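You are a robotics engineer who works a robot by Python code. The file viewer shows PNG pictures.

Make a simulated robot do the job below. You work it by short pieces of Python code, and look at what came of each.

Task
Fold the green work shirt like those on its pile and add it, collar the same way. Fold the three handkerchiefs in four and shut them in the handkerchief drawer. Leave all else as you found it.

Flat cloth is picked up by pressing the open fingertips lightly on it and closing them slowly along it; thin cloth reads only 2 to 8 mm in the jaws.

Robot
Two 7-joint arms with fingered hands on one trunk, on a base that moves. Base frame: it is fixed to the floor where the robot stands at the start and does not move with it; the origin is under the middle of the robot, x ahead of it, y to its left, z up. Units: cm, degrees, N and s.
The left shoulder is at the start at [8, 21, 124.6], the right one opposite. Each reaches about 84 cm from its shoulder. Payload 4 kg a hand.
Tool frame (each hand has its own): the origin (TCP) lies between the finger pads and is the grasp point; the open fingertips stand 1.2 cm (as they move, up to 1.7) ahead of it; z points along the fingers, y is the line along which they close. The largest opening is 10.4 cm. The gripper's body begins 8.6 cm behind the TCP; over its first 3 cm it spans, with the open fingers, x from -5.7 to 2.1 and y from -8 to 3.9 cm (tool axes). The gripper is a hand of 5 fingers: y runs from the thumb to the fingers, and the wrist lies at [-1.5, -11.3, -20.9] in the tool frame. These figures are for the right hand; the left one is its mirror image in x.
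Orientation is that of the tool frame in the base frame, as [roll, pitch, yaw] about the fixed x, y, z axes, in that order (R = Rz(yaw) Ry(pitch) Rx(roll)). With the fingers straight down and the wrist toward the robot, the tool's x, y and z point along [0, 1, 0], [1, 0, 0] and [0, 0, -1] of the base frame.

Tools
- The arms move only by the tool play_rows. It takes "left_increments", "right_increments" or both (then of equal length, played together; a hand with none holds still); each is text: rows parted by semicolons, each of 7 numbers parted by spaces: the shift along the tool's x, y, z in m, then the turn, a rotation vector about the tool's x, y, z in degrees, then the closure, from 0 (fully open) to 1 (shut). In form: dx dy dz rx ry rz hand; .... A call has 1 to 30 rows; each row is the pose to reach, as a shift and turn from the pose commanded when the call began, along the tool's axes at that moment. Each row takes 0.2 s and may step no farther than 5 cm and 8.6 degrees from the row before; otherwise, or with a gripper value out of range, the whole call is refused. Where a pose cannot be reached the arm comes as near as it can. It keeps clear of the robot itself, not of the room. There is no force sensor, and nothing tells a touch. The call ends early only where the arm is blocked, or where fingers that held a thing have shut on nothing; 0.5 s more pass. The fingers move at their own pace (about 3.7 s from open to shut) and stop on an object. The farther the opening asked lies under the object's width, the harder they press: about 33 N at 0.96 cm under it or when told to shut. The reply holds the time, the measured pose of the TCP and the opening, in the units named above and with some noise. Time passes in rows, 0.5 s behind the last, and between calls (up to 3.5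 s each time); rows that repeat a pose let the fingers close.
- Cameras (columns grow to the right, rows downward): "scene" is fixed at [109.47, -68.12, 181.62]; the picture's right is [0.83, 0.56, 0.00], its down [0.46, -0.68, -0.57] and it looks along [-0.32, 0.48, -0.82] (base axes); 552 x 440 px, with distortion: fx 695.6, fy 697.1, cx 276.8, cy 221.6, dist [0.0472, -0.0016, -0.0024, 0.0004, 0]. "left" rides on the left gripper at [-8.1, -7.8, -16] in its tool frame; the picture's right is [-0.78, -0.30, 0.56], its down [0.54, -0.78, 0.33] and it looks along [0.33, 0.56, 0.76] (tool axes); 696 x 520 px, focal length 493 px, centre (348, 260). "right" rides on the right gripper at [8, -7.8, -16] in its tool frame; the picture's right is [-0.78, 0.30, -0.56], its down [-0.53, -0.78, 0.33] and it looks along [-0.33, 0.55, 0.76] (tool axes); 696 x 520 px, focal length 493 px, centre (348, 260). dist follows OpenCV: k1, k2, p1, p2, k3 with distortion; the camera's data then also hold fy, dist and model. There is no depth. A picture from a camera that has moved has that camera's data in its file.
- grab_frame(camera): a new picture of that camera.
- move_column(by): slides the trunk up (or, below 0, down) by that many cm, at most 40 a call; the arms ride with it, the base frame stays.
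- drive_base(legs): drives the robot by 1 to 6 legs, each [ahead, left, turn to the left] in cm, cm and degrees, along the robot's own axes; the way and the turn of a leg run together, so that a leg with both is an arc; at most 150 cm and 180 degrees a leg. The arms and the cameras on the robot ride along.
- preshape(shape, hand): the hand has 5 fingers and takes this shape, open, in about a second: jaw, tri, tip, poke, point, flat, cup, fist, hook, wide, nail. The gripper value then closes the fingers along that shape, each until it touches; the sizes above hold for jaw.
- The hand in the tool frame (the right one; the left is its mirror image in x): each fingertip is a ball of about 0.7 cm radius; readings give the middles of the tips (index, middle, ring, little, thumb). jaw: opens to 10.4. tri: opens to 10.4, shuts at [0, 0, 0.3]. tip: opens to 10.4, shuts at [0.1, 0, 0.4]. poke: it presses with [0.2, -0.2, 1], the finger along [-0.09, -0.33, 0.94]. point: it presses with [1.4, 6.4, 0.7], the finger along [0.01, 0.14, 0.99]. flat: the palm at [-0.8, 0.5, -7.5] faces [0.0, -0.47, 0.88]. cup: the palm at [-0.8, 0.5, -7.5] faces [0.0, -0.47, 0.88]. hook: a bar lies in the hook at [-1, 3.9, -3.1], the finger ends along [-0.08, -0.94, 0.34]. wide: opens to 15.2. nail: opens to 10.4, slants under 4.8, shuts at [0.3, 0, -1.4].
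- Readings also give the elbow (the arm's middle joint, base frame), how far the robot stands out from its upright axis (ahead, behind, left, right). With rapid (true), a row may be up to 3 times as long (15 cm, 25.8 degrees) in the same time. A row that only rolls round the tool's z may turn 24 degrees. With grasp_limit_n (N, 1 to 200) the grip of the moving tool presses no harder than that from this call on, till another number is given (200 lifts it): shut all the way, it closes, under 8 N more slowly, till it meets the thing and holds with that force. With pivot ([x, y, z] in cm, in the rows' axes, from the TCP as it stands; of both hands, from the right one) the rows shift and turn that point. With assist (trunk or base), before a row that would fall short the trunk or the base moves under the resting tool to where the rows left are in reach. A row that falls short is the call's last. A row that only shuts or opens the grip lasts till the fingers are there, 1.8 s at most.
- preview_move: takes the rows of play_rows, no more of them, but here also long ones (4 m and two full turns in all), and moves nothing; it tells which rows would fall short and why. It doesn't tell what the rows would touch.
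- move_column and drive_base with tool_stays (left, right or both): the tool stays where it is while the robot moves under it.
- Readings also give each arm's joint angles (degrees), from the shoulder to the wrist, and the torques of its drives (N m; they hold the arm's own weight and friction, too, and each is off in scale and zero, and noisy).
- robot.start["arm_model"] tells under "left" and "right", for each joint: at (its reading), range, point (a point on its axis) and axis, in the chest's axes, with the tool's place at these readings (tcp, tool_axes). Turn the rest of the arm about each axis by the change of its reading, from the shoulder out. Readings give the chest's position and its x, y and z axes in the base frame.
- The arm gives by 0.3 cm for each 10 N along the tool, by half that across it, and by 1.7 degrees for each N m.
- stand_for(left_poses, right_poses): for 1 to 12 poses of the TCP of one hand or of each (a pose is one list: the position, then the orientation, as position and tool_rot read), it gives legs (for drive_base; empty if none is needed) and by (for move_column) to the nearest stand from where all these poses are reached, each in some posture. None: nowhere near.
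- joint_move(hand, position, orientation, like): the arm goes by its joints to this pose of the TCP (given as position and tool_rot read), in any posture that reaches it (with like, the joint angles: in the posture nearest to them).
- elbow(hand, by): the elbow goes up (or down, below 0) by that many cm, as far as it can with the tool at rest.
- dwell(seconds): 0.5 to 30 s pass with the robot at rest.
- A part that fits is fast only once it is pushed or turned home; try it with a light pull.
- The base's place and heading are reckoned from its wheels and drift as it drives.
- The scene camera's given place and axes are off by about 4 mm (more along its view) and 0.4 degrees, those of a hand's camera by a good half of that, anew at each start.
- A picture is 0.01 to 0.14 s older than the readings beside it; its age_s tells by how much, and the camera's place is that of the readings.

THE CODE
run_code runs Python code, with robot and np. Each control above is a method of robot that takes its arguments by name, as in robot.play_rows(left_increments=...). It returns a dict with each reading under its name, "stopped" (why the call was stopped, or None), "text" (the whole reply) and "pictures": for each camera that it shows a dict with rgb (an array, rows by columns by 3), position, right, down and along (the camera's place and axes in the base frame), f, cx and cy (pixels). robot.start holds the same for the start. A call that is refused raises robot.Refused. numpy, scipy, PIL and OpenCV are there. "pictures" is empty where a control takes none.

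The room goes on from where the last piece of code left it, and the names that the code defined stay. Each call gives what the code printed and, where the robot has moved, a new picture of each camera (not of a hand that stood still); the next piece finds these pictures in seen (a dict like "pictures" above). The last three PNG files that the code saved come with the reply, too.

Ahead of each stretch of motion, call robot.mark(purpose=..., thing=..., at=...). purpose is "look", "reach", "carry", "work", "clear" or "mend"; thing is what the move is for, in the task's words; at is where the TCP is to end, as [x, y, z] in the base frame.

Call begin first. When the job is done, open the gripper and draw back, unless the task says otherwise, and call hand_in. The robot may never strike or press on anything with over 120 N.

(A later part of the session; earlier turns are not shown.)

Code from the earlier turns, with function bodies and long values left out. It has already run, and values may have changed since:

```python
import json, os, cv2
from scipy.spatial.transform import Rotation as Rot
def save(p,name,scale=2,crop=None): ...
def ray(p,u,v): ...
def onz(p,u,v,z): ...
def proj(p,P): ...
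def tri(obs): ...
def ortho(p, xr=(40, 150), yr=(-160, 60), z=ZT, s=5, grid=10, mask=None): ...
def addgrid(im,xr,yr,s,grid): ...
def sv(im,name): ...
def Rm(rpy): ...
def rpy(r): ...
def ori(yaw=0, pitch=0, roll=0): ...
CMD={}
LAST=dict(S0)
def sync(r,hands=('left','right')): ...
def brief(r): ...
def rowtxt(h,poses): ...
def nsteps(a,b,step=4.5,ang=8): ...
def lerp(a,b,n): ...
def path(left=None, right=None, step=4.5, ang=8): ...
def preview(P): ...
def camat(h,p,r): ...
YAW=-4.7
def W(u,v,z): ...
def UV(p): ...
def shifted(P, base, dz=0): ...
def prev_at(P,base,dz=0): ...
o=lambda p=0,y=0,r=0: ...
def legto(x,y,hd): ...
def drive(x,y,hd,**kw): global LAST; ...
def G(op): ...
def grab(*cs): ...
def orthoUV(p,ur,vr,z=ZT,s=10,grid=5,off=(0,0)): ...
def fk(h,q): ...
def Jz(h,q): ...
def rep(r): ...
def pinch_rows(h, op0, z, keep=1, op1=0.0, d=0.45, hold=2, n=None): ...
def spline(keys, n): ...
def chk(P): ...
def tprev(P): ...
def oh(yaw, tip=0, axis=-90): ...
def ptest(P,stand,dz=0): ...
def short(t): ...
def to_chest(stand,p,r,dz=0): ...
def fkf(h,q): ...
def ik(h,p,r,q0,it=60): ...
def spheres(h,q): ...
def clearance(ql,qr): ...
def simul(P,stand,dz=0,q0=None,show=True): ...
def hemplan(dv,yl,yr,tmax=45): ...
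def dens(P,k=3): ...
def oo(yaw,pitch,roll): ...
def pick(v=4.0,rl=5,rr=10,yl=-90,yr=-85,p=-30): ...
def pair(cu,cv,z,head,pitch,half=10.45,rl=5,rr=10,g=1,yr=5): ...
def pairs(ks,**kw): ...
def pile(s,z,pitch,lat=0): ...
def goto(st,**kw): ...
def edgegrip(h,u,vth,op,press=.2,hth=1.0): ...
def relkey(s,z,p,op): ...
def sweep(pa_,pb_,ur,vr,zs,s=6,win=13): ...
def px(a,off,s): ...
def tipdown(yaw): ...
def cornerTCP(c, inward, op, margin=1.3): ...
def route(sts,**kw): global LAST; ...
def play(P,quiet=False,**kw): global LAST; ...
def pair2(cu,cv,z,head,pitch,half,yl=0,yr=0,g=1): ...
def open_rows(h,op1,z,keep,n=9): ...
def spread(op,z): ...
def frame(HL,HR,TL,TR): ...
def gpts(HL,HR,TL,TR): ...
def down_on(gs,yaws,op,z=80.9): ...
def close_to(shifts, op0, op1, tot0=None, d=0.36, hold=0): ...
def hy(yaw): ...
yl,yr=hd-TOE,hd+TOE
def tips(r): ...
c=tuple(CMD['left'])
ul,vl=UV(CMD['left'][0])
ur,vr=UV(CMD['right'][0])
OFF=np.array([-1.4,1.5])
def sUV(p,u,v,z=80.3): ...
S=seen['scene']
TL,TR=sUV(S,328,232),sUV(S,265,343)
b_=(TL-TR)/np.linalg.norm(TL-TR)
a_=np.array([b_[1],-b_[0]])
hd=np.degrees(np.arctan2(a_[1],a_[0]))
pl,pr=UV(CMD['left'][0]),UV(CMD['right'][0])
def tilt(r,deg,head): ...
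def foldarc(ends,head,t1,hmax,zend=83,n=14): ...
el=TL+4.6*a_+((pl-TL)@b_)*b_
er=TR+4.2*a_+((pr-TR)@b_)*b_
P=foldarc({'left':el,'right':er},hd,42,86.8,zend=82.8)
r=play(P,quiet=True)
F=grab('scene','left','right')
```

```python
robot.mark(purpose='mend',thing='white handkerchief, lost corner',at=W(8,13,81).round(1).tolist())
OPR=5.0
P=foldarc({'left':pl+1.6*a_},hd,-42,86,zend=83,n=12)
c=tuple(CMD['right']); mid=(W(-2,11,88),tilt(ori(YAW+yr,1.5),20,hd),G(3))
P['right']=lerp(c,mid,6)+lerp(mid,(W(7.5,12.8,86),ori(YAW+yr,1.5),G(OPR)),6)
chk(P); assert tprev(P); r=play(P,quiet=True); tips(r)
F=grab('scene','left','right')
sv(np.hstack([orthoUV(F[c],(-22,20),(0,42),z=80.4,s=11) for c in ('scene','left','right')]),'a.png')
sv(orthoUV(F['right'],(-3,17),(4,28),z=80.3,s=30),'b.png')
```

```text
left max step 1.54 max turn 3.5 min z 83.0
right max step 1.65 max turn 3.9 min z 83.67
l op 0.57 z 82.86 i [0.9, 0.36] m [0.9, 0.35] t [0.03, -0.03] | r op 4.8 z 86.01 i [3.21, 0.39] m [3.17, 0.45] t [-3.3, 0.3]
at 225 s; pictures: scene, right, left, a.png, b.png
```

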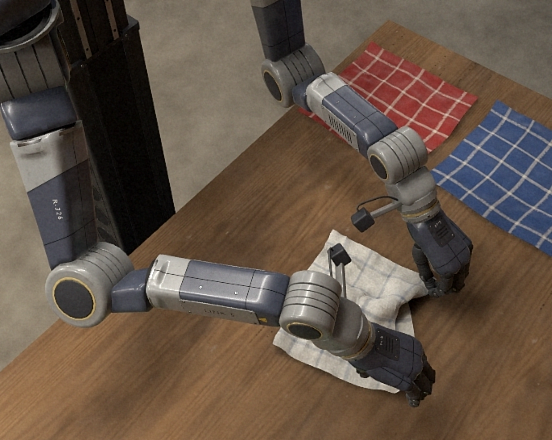

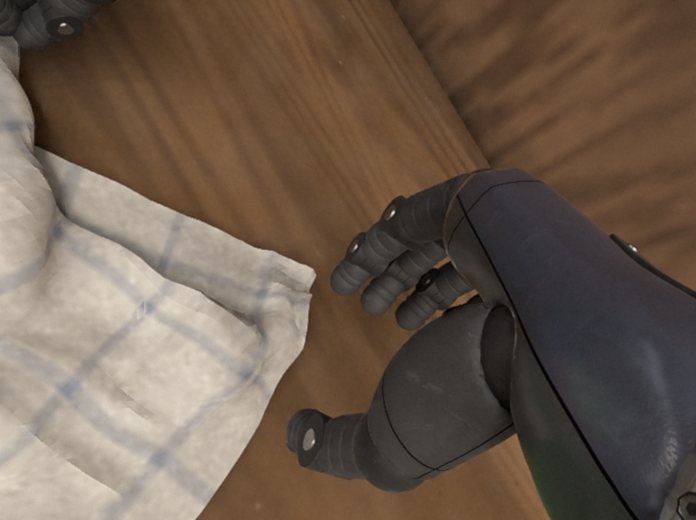

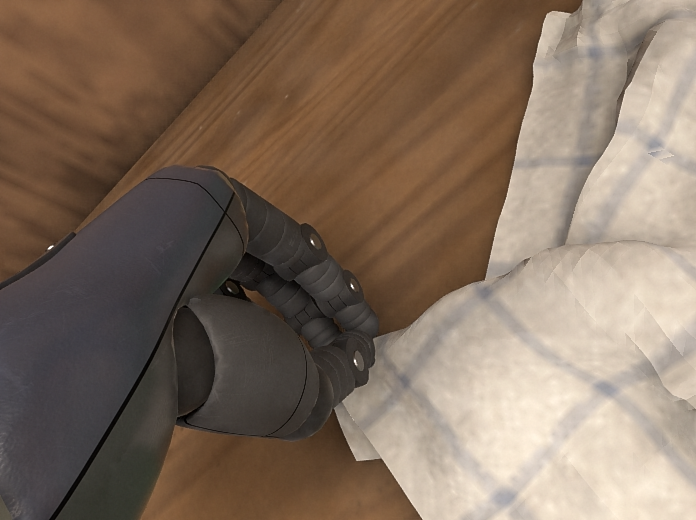

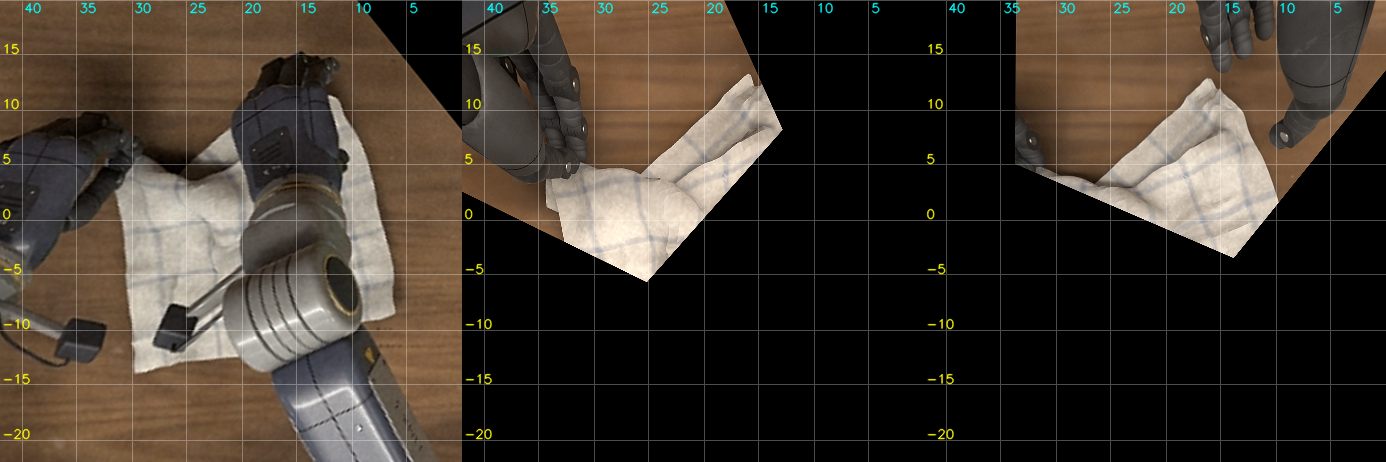

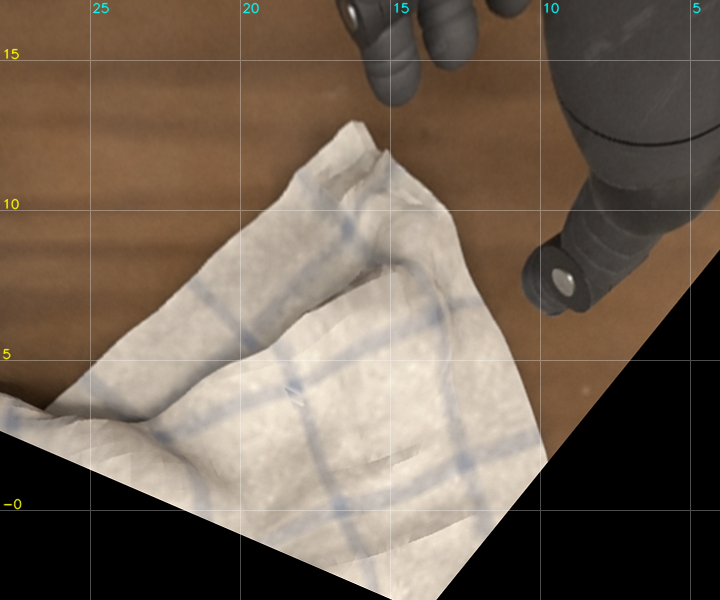

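```python
yr2=40; gr=np.array([10.2,17.4])-hy(yr2)*(OPR+1.5)/2; rr_=ori(YAW+yr2,1.5)
c=tuple(CMD['right'])
P={'right':lerp(c,(W(*gr,83),rr_,G(OPR)),3)+[(W(*gr,81.8),rr_,G(OPR)),(W(*gr,80.95),rr_,G(OPR))]}
assert tprev(P); r=play(P,quiet=True,grasp_limit_n=3); tips(r)
ims=[grab('right')['right']['rgb'][150:500,130:480]]
op=OPR
for op1 in (3.8,2.6,1.5):
    P={'right':pinch_rows('right',op,80.92,keep=-.5,op1=op1,d=.3,hold=0)}; op=op1
    r=play(P,quiet=True); tips(r); ims.append(grab('right')['right']['rgb'][150:500,130:480])
sv(np.hstack(ims),'a.png')
```

```text
l op 0.57 z 82.89 i [0.9, 0.36] m [0.9, 0.35] t [0.03, -0.03] | r op 4.89 z 81.28 i [3.21, 0.39] m [3.17, 0.45] t [-3.3, 0.3]
l op 0.57 z 82.89 i [0.9, 0.36] m [0.9, 0.35] t [0.03, -0.03] | r op 3.75 z 81.26 i [2.47, 0.32] m [2.67, 0.28] t [-2.59, 0.3]
l op 0.57 z 82.89 i [0.9, 0.36] m [0.9, 0.35] t [0.03, -0.03] | r op 3.09 z 81.18 i [1.91, 0.43] m [2.16, 0.24] t [-2.01, 0.23]
l op 0.57 z 82.89 i [0.9, 0.36] m [0.9, 0.35] t [0.03, -0.03] | r op 2.76 z 81.16 i [1.94, 0.36] m [2.0, 0.2] t [-1.75, 0.1]
at 231 s; pictures: scene, right, a.png
```

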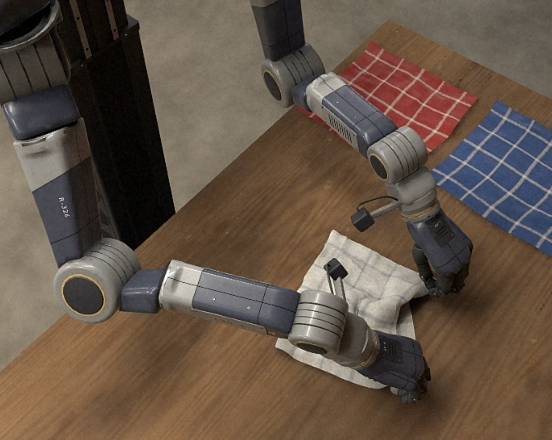

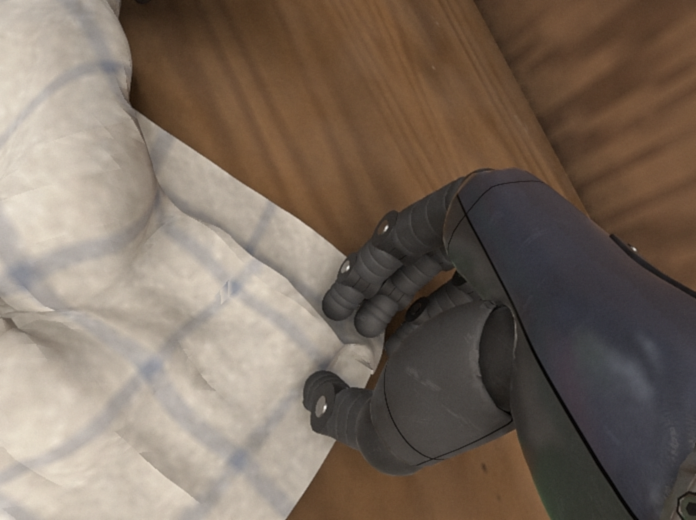

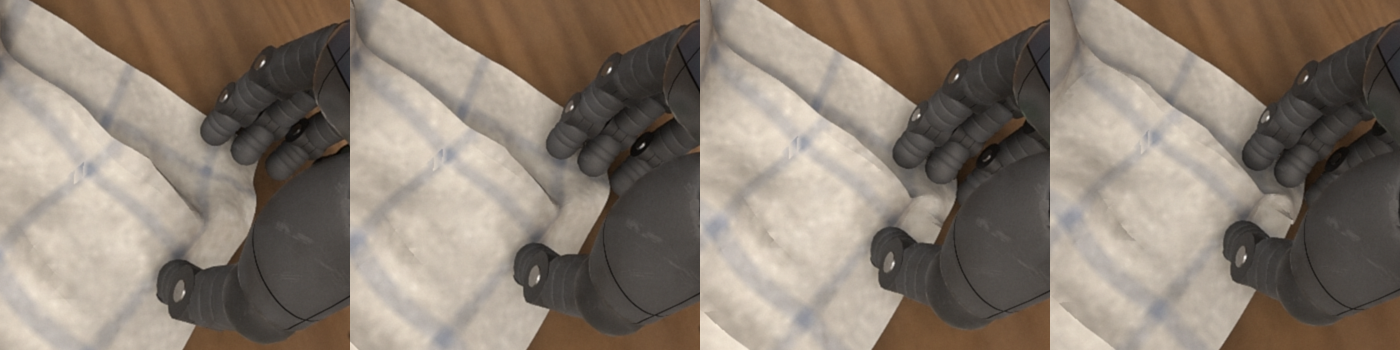

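```python
c=tuple(CMD['right']); ims=[]
for lim in (5,5,8):
    r=play({'right':[(c[0],c[1],1.0)]*3},quiet=True,grasp_limit_n=lim); tips(r); print(r['time']); ims.append(grab('right')['right']['rgb'][150:500,130:480])
    if r['right_opening']<0.9 and lim==5:
        r=play({'right':[(c[0]+[0,0,.3],c[1],1.0)]*2},quiet=True,grasp_limit_n=8); tips(r); ims.append(grab('right')['right']['rgb'][150:500,130:480]); break
sv(np.hstack(ims),'a.png')
```

```text
l op 0.57 z 82.89 i [0.9, 0.36] m [0.9, 0.35] t [0.03, -0.03] | r op 1.98 z 81.15 i [1.36, 0.26] m [1.78, 0.35] t [-1.27, 0.24]
232.1
l op 0.57 z 82.9 i [0.9, 0.36] m [0.9, 0.35] t [0.03, -0.03] | r op 1.05 z 81.15 i [1.02, 0.26] m [1.14, 0.28] t [-0.76, 0.25]
233.3
l op 0.57 z 82.89 i [0.9, 0.36] m [0.9, 0.35] t [0.03, -0.03] | r op 0.63 z 81.14 i [0.73, 0.34] m [1.1, 0.38] t [-0.55, 0.27]
234.3
at 234 s; pictures: scene, right, a.png
```

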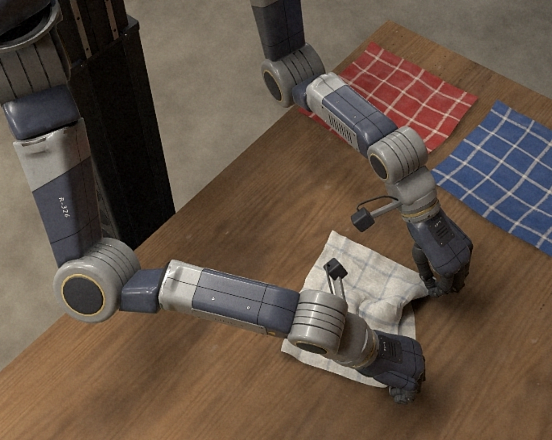

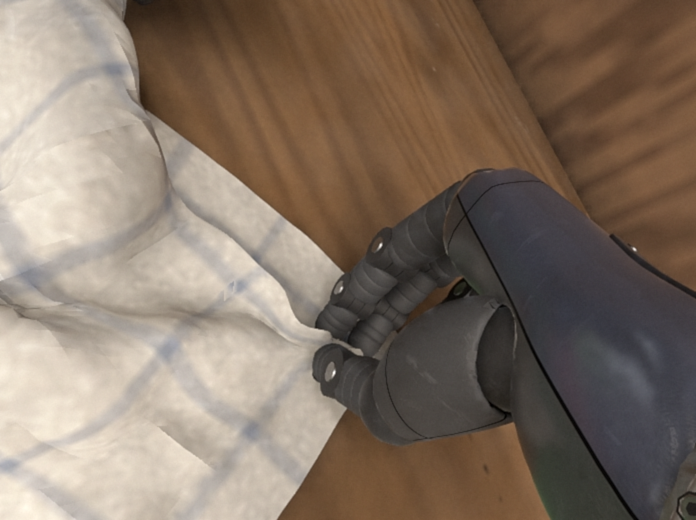

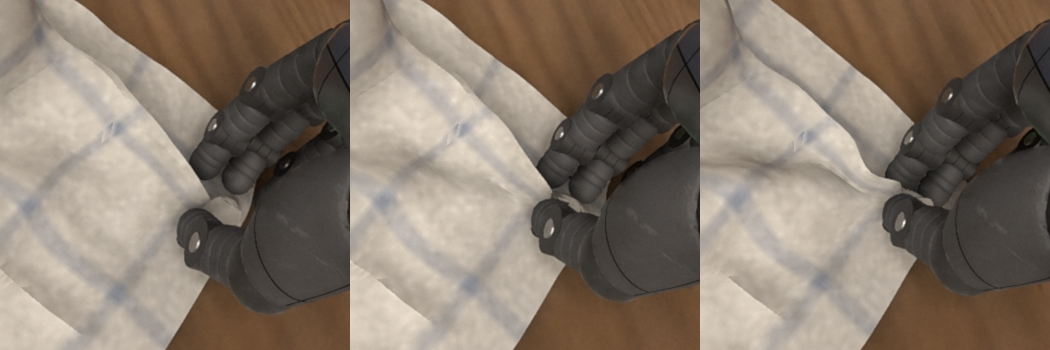

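```python
pl,pr=UV(CMD['left'][0]),UV(CMD['right'][0]); print(pl,pr)
tl=pl+3.5*a_; tr=tl-19.0*b_+.5*a_
P=path(left=[(W(*(pl+1*a_),84.5),ori(YAW+yl,3),1),(W(*tl,84),ori(YAW+yl,3),1)],right=[(W(*(pr-1.0*b_+.3*a_),84.5),ori(YAW+37,1.5),1),(W(*tr,84),ori(YAW+33,1.5),1)],step=.9)
assert tprev(P); r=play(P,quiet=True); tips(r)
F=grab('scene','left','right')
sv(np.hstack([orthoUV(F[c],(-22,20),(0,42),z=80.4,s=11) for c in ('scene','left','right')]),'a.png')
```

```text
[ 3.55 31.16] [ 7.04 14.75]
l op 0.57 z 83.94 i [0.9, 0.36] m [0.9, 0.35] t [0.03, -0.03] | r op 0.57 z 84.02 i [0.81, 0.37] m [0.8, 0.25] t [-0.63, 0.12]
at 237 s; pictures: scene, right, left, a.png
```

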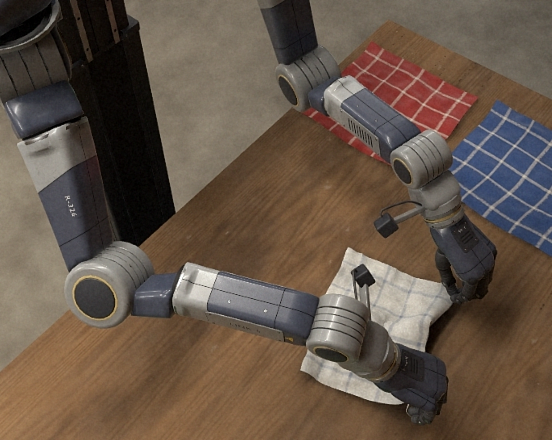

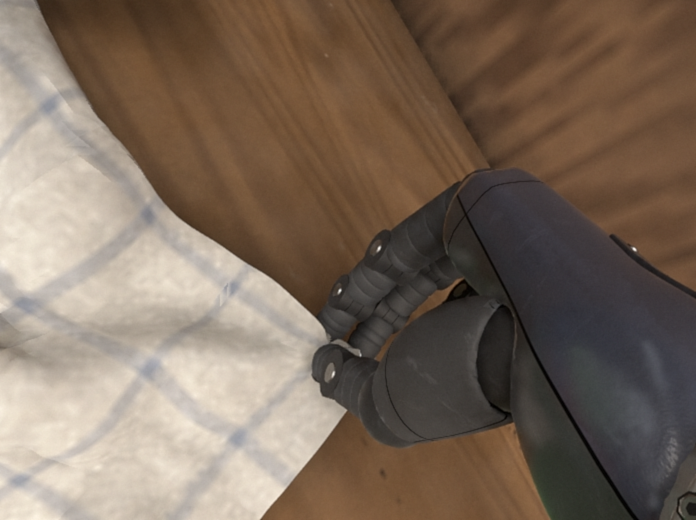

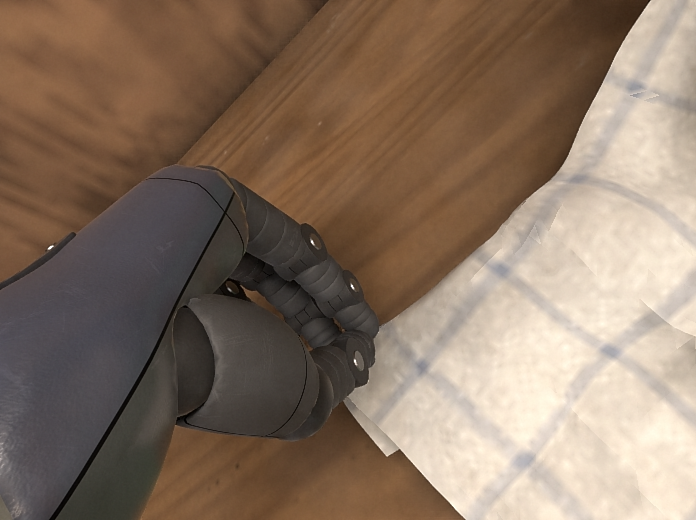

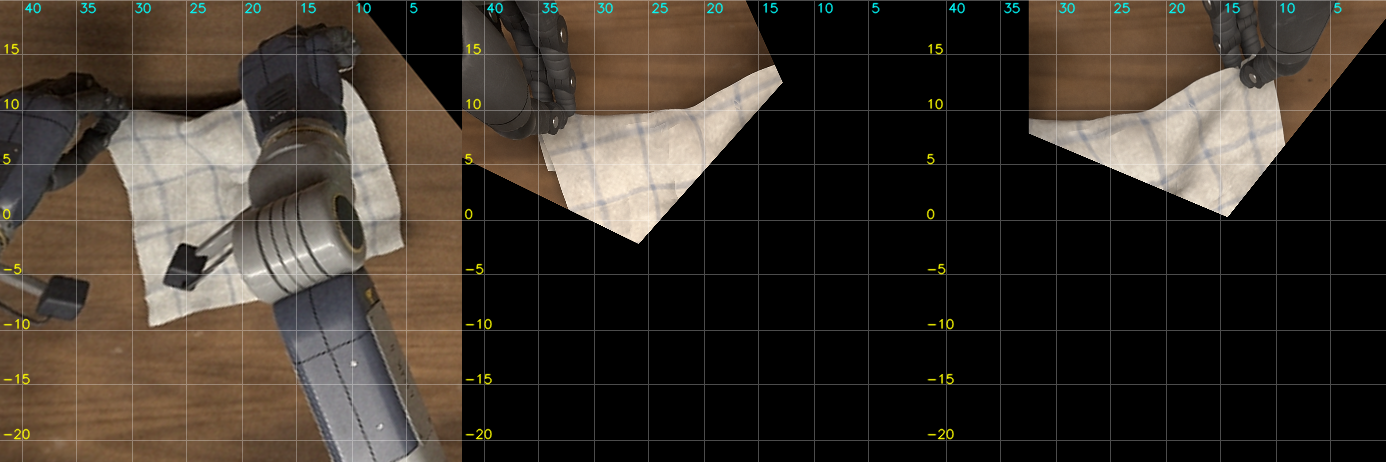

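```python
S=seen['scene']; TL,TR=sUV(S,348,247),sUV(S,301,371); print(TL,TR,np.linalg.norm(TL-TR))
b_=(TL-TR)/np.linalg.norm(TL-TR); a_=np.array([b_[1],-b_[0]]); hd=np.degrees(np.arctan2(a_[1],a_[0])); print(hd)
pl,pr=UV(CMD['left'][0]),UV(CMD['right'][0]); print('a,b of pinches',(pl-TL)@a_,(pl-TL)@b_,(pr-TR)@a_,(pr-TR)@b_)
el=TL+4.6*a_-2.4*b_; er=TR+5.6*a_+1.9*b_
robot.mark(purpose='work',thing='white handkerchief, first fold',at=W(*el,83).round(1).tolist())
P=foldarc({'left':el,'right':er},hd,48,86.8,zend=83,n=16)
chk(P); assert tprev(P); r=play(P,quiet=True); tips(r)
F=grab('scene','left','right')
save(F['scene'],'a.png',4,(250,200,470,420))
```

```text
[-11.03  29.89] [-3.54  6.76] 24.3124865038523
17.94308766866135
a,b of pinches 17.740949693963085 -3.674194327505167 16.097773460480344 1.7035814084025227
left max step 1.07 max turn 3.0 min z 83.0
right max step 0.87 max turn 3.0 min z 83.0
l op 0.57 z 82.97 i [0.9, 0.36] m [0.9, 0.35] t [0.03, -0.03] | r op 0.57 z 83.03 i [0.81, 0.37] m [0.8, 0.25] t [-0.63, 0.12]
at 241 s; pictures: scene, right, left, a.png
```

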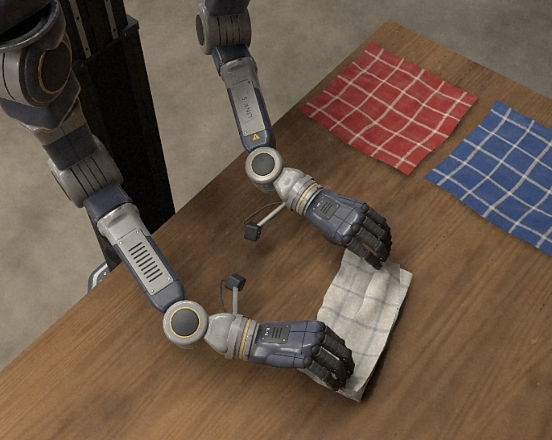

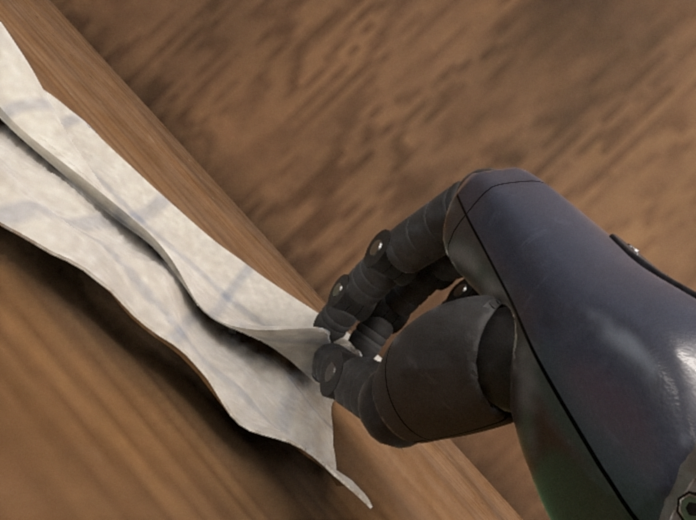

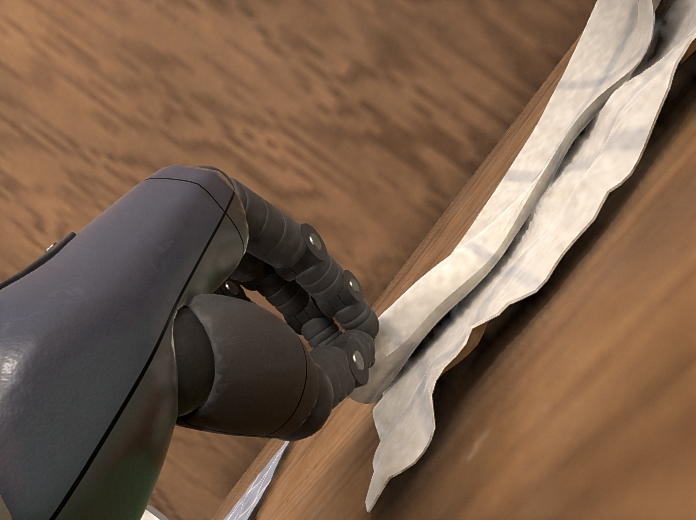

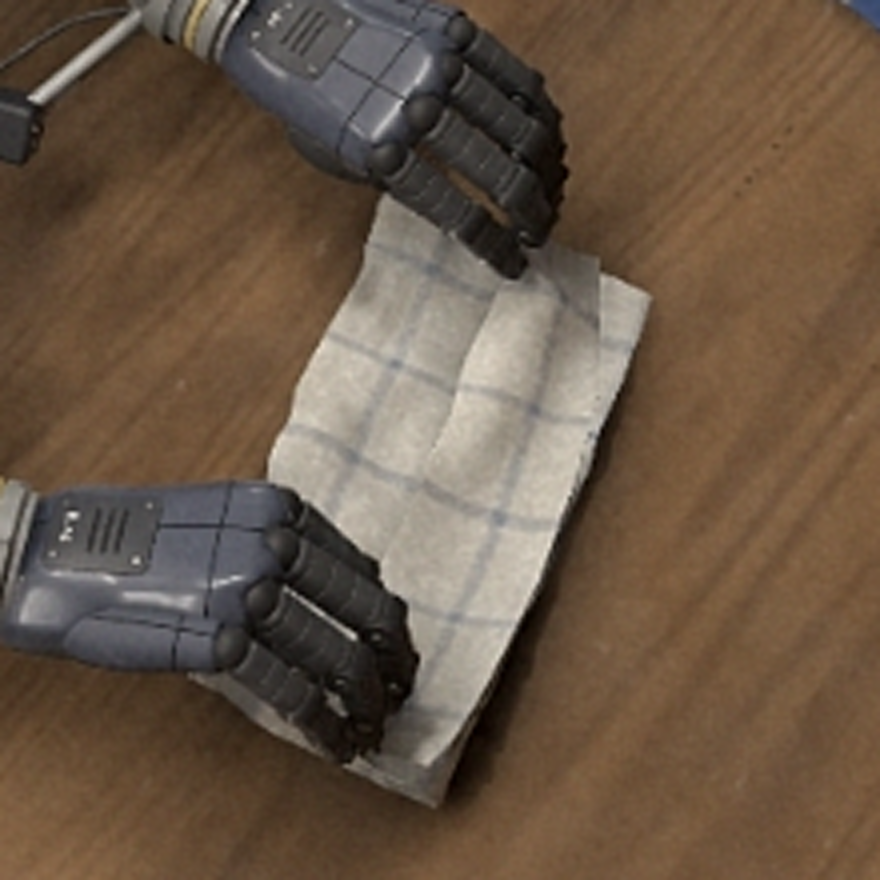

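```python
robot.mark(purpose='clear',thing='white handkerchief',at=W(-4,28,87).round(1).tolist())
P={}
for h,y in (('left',hd-20),('right',hd+20)):
    c=tuple(CMD[h]); s=UV(c[0]); c=(c[0],c[1],G(.6))
    k1=(W(*(s-.3*a_),83.2),c[1],G(2.6)); k2=(W(*(s-2.5*a_),84),tilt(c[1],-14,hd),G(2.6)); k3=(W(*(s+1*a_),88),ori(YAW+y,1),G(1.2))
    P[h]=lerp(c,k1,4)+lerp(k1,k2,3)+lerp(k2,k3,6)
chk(P); assert tprev(P); r=play(P,quiet=True); tips(r)
F=grab('scene','left','right')
sv(np.hstack([orthoUV(F[c],(-16,14),(2,37),z=80.5,s=13) for c in ('scene','left','right')]),'a.png')
```

```text
left max step 0.89 max turn 6.05 min z 83.05
right max step 0.89 max turn 5.8 min z 83.05
l op 1.08 z 87.9 i [1.34, 0.34] m [1.26, 0.33] t [-1.38, 0.31] | r op 1.23 z 87.91 i [1.22, 0.25] m [1.29, 0.46] t [-1.45, 0.34]
at 246 s; pictures: scene, right, left, a.png
```

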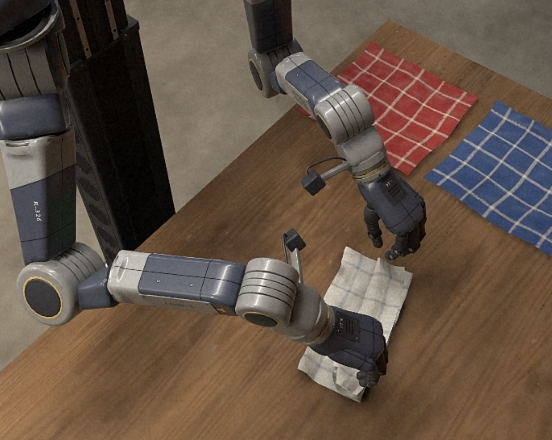

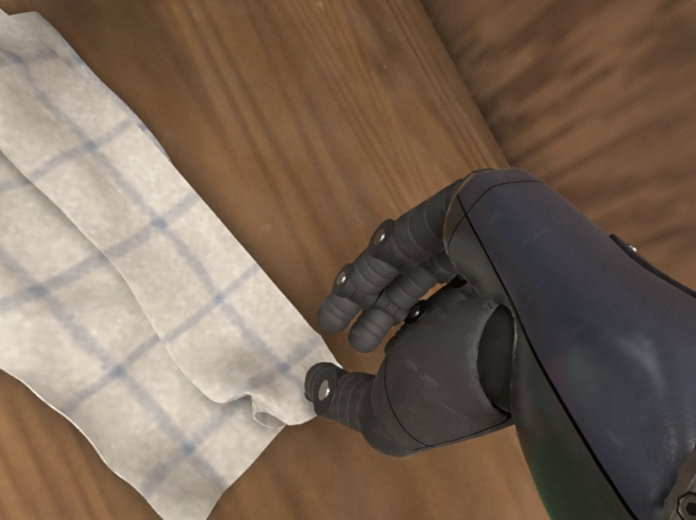

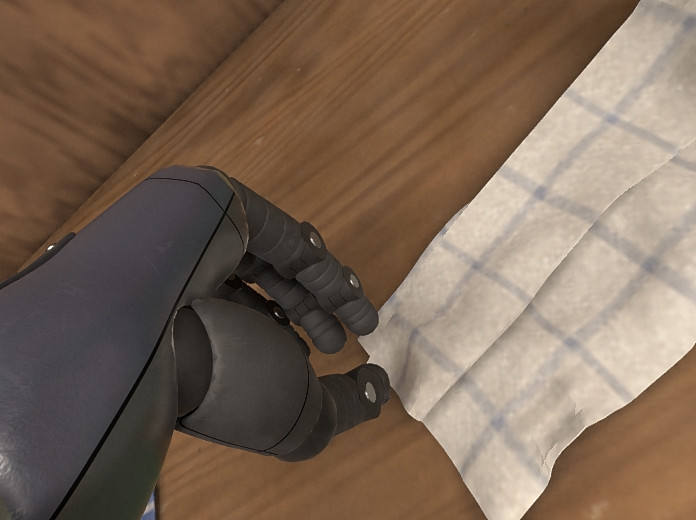

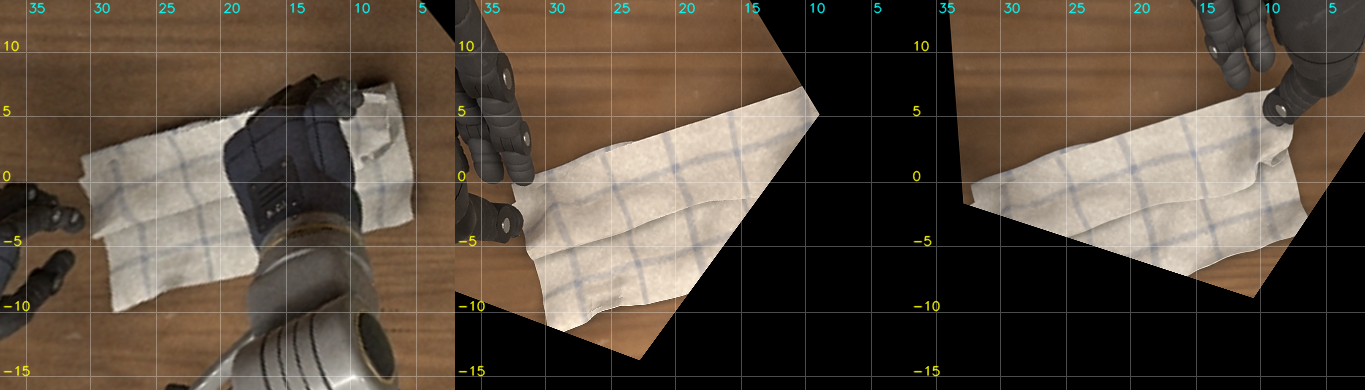

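```python
def enh(im):
    g=im.astype('f4'); m=cv2.GaussianBlur(g,(0,0),12); return np.clip(m*.75+(g-m)*3+10,0,255).astype('u1')
sv(enh(cv2.resize(F['scene']['rgb'][235:410,285:425],None,fx=6,fy=6,interpolation=cv2.INTER_CUBIC)),'a.png')
sv(np.vstack([enh(orthoUV(F[c],(-8,9),(4,35),z=80.5,s=34,grid=0)) for c in ('left','right')]),'b.png')
```

```text
at 246 s; pictures: a.png, b.png
```

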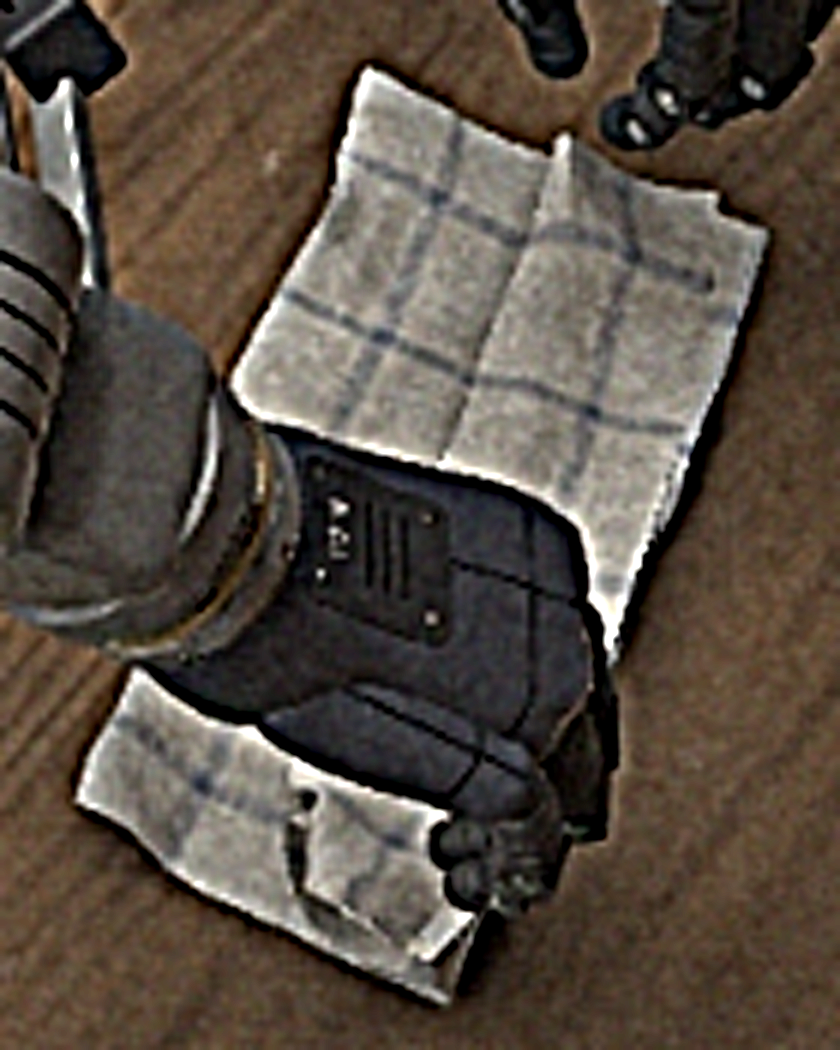

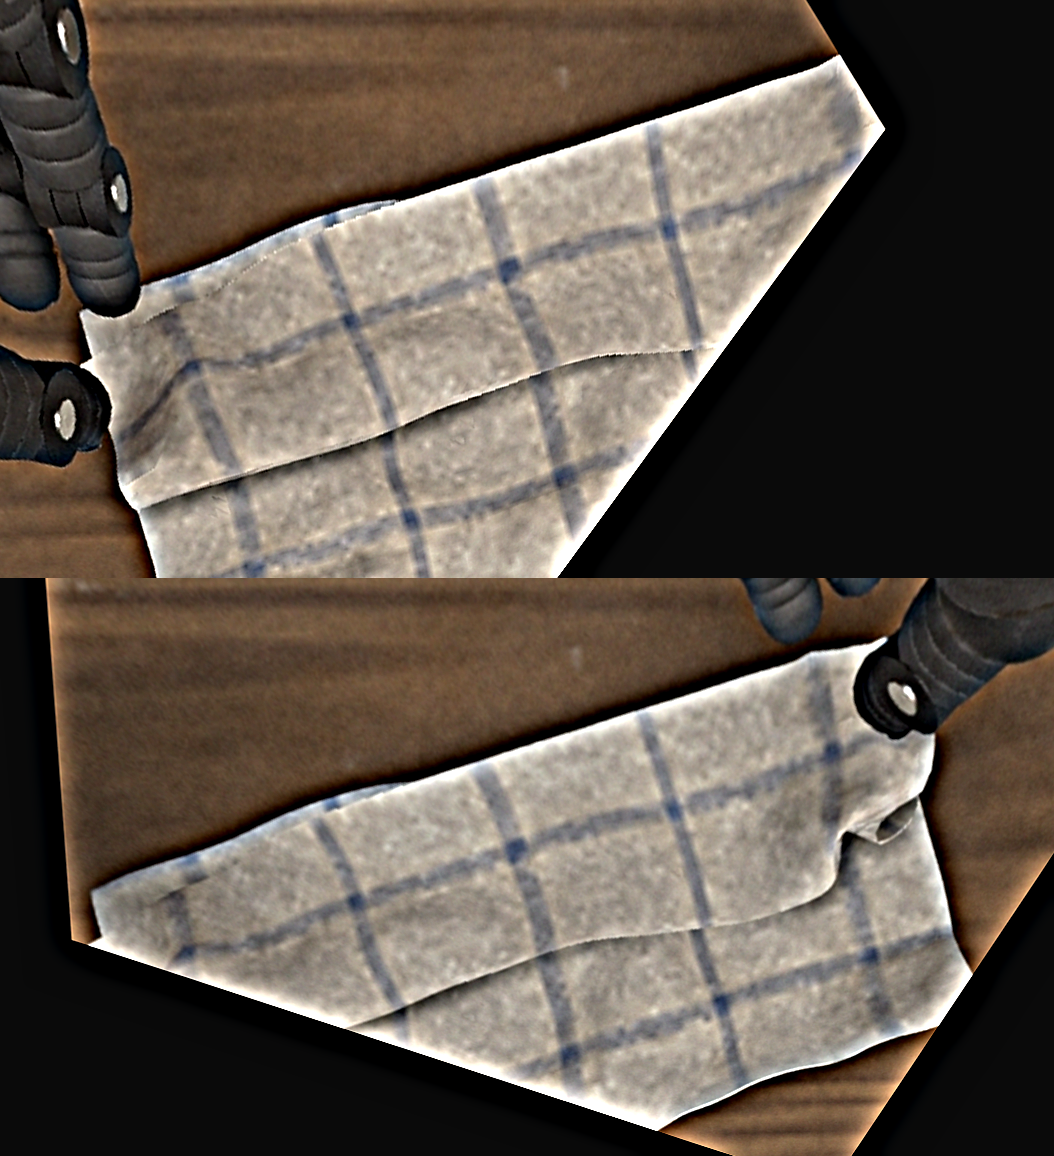

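```python
def opx(x,y,c):
    u=9-y/34; v=35-x/34; uv,_=proj(F[c],W(u,v,80.5)); return (F[c],*uv[0])
for nm,l,r_ in [('edge line2',(318,232),(318,820-578)),('edge line3',(483,180),(482,768-578)),('edge line4',(653,125),(645,715-578)),('cross2',(350,320),(355,902-578)),('cross3',(510,270),(516,850-578)),('cross4',(668,228),(675,808-578)),('crease3',(545,370),(547,950-578)),('crease4',(695,350),(702,928-578)),('bottom3',(565,475),(570,1055-578)),('cross1',(193,367),(186,952-578))]:
    X,e=tri([opx(*l,'left'),opx(*r_,'right')]); print(nm,UV(X),X[2],e)
```

```text
edge line2 [ 1.85 25.55] 80.79 [0.11 0.11]
edge line3 [ 3.37 20.77] 80.79 [0.11 0.11]
edge line4 [ 4.66 15.95] 81.19 [0.1 0.1]
cross2 [-0.4 24.7] 80.32 [0.07 0.07]
cross3 [ 1.19 19.95] 80.18 [0.06 0.06]
cross4 [ 2.49 15.23] 80.09 [0.06 0.06]
crease3 [-1.89 18.95] 80.42 [0.04 0.04]
crease4 [-1.12 14.42] 80.06 [0.04 0.04]
bottom3 [-4.94 18.33] 80.25 [0.06 0.06]
cross1 [-2.14 29.09] 81.11 [0.05 0.05]
at 246 s; pictures: none, as the robot has not moved
```

```python
robot.mark(purpose='mend',thing='white handkerchief, near corners',at=W(-11,26,81).round(1).tolist())
S=F['scene']; TL,TR=sUV(S,346.5,246),sUV(S,298,368.5); print(TL,TR)
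b_=(TL-TR)/np.linalg.norm(TL-TR); a_=np.array([b_[1],-b_[0]]); hd=np.degrees(np.arctan2(a_[1],a_[0])); print(hd)
OPT=3.4; SEP=OPT+1.5
gl=TL+1.3*a_-(1.0+SEP/2)*b_; gr=TR+1.3*a_+(1.0+SEP/2)*b_
oT=lambda y: ori(YAW+y,1.5)
P=path(left=[(W(*gl,85),oT(hd-90),G(OPT))],right=[(W(*gr,85),oT(hd+90),G(OPT))],ang=7)
ok=tprev(P); print(ok)
# the rest of the refold, for reach
def T1pair(cu,cv,z,head,tl=0,half=7.3,g=1):
    c=np.array([cu,cv]); l=hy(head+90)
    return (W(*(c+half*l),z),tilt(oT(head-90),tl,head),g),(W(*(c-half*l),z),tilt(oT(head+90),tl,head),g)
def T1rows(ks,**kw):
    pp=[T1pair(*k,**kw) for k in ks]; return {'left':[p[0] for p in pp],'right':[p[1] for p in pp]}
c0=(gl+gr)/2
Q=T1rows([(*c0,85,hd),(*c0,81,hd),(-10,20,95,8),(-16,21,105,0),(-12,21,98,0),(0,21,88,0),(-8,21,88,0),(-15,21,82,0)])
st=(*UV(LAST['robot x, y, heading']),LAST['robot x, y, heading'][2]-YAW)
print([(round(float(e),1),float(c[0]),c[1],c[2]) for e,c in simul(Q,st,show=False)]); print(short(ptest(dens(Q,4),st)))
```

```text
[-11.35  29.9 ] [-4.15  6.8 ]
17.31164610884658
True
[(0.0, 3.9, 'fing', 'fing'), (0.0, 3.9, 'fing', 'fing'), (0.0, 3.9, 'fing', 'fing'), (0.0, 3.9, 'fing', 'fing'), (0.0, 3.9, 'fing', 'fing'), (0.0, 3.9, 'fing', 'fing'), (0.0, 3.9, 'fing', 'fing'), (0.0, 3.9, 'fing', 'fing')]
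OK
at 246 s; pictures: scene
```

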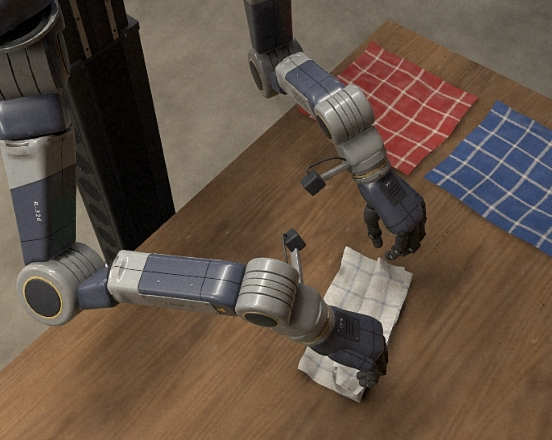

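```python
r=play(P,quiet=True); tips(r)
F=grab('left','right')
def marks(im,ur,vr,s,hands=('left','right'),z=None):
    for h in hands:
        p,r_,g=CMD[h]
        for i,t in enumerate(LAST[h+'_fingertips']):
            if i==3: continue
            u,v=UV(p+r_.apply(t)); cv2.circle(im,(int((vr[1]-v)*s),int((ur[1]-u)*s)),int(.35*s),(255,0,255) if i==4 else (0,255,0),2)
    return im
def look2(ur,vr,s=20,z=80.3,name='a.png'):
    F=grab('left','right'); sv(np.hstack([marks(orthoUV(F[c],ur,vr,z=z,s=s),ur,vr,s) for c in ('left','right')]),name); return F
F=look2((-18,8),(2,35))
```

```text
l op 3.3 z 84.95 i [2.41, 0.42] m [2.36, 0.33] t [-2.46, 0.29] | r op 3.24 z 84.97 i [2.35, 0.35] m [2.33, 0.36] t [-2.56, 0.33]
at 249 s; pictures: scene, right, left, a.png
```

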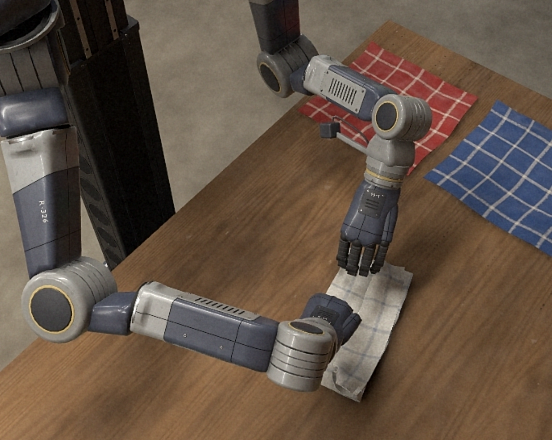

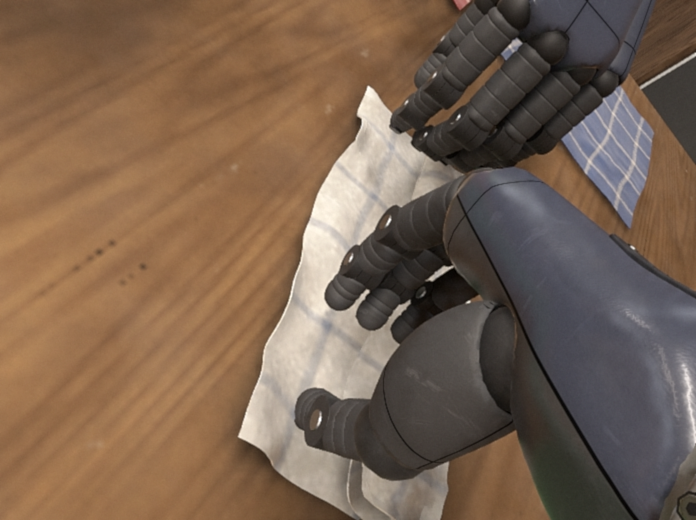

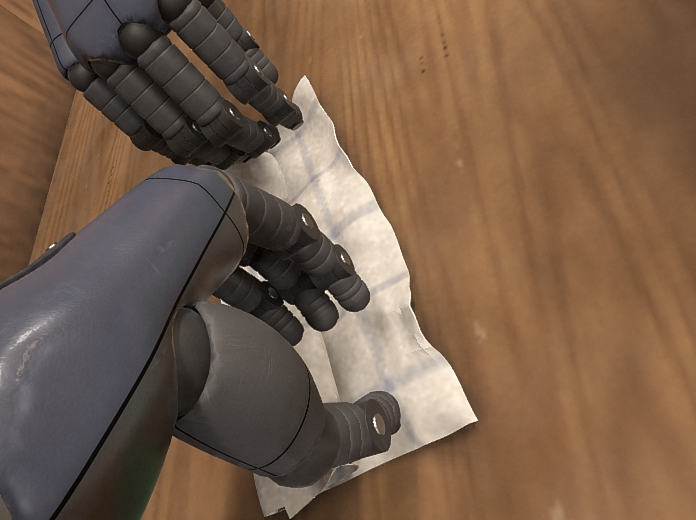

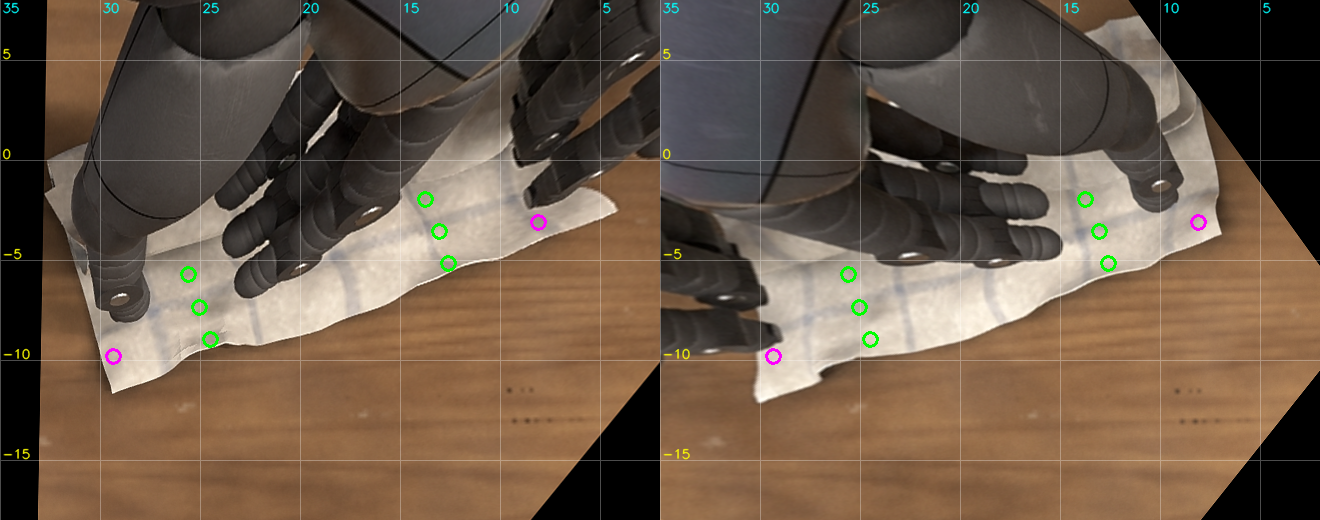

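```python
def press(gs,z=80.92,rots=None):
    P={}
    for h,g in gs.items():
        c=tuple(CMD[h]); r_=(rots or {}).get(h,c[1]); P[h]=lerp(c,(W(*g,z+1.5),r_,c[2]),2)+[(W(*g,z+.6),r_,c[2]),(W(*g,z),r_,c[2])]
    r=play(P,quiet=True); tips(r); return r
def slowpinch(keeps,op0,n=16,extra=3):
    P={}
    for h,k in keeps.items():
        p0,r0,_=CMD[h]; y=r0.apply([0,1,0]); y[2]=0; y/=np.linalg.norm(y)
        P[h]=[(p0+k*y*(op0-.5)/2*min(1,(i+1)/n),r0,1.0) for i in range(n+extra)]
    r=play(P,quiet=True,grasp_limit_n=5); tips(r); return r
r=press({'left':gl-.3*b_+.2*a_,'right':gr+.1*a_})
r=slowpinch({'left':1,'right':1},OPT,n=14,extra=2)
```

```text
l op 3.36 z 81.26 i [2.41, 0.42] m [2.36, 0.33] t [-2.48, 0.32] | r op 3.33 z 81.29 i [2.35, 0.35] m [2.33, 0.36] t [-2.56, 0.33]
l op 0.0 z 81.37 i [0.12, 0.38] m [-0.01, 0.41] t [-1.17, 0.37] | r op 0.0 z 81.24 i [0.11, 0.41] m [0.3, 0.34] t [-0.76, 0.25]
at 254 s; pictures: scene, right, left
```

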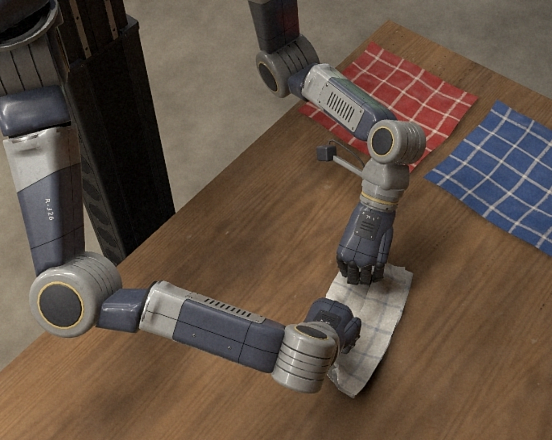

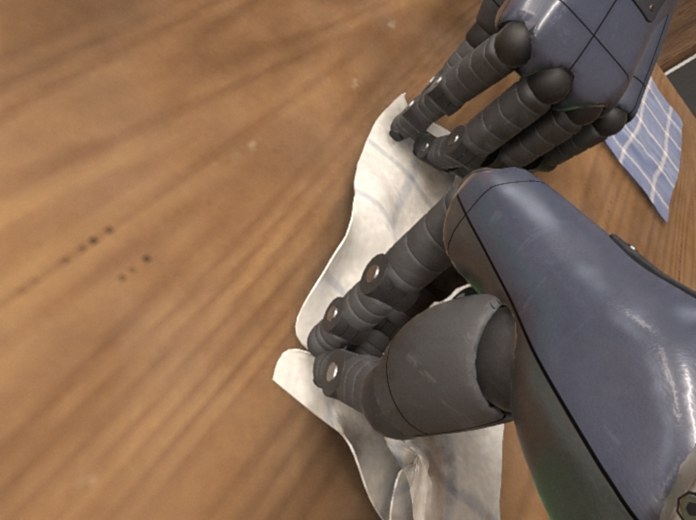

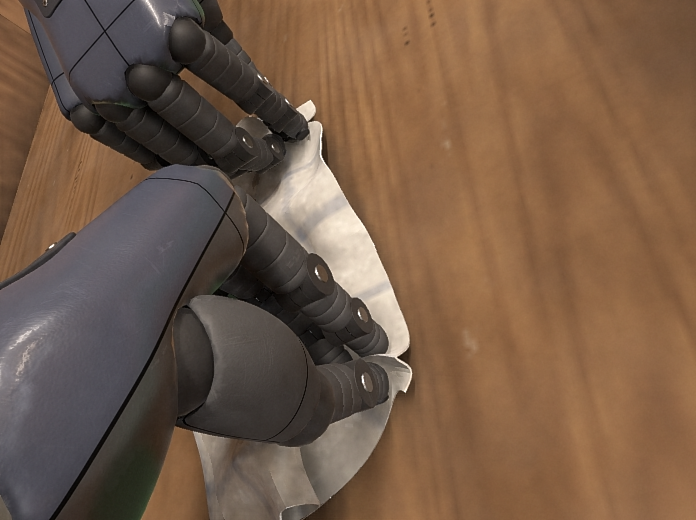

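```python
P={h:[(CMD[h][0]+[0,0,dz],CMD[h][1],1.0) for dz in (0.2,0.5,1.2,2.2,3.5,5)] for h in ('left','right')}
r=play(P,quiet=True,grasp_limit_n=8); tips(r)
```

```text
l op 0.0 z 85.91 i [-0.05, 0.29] m [0.0, 0.43] t [-1.31, 0.4] | r op 0.0 z 85.9 i [0.05, 0.33] m [0.19, 0.41] t [-0.66, 0.29]
at 256 s; pictures: scene, right, left
```

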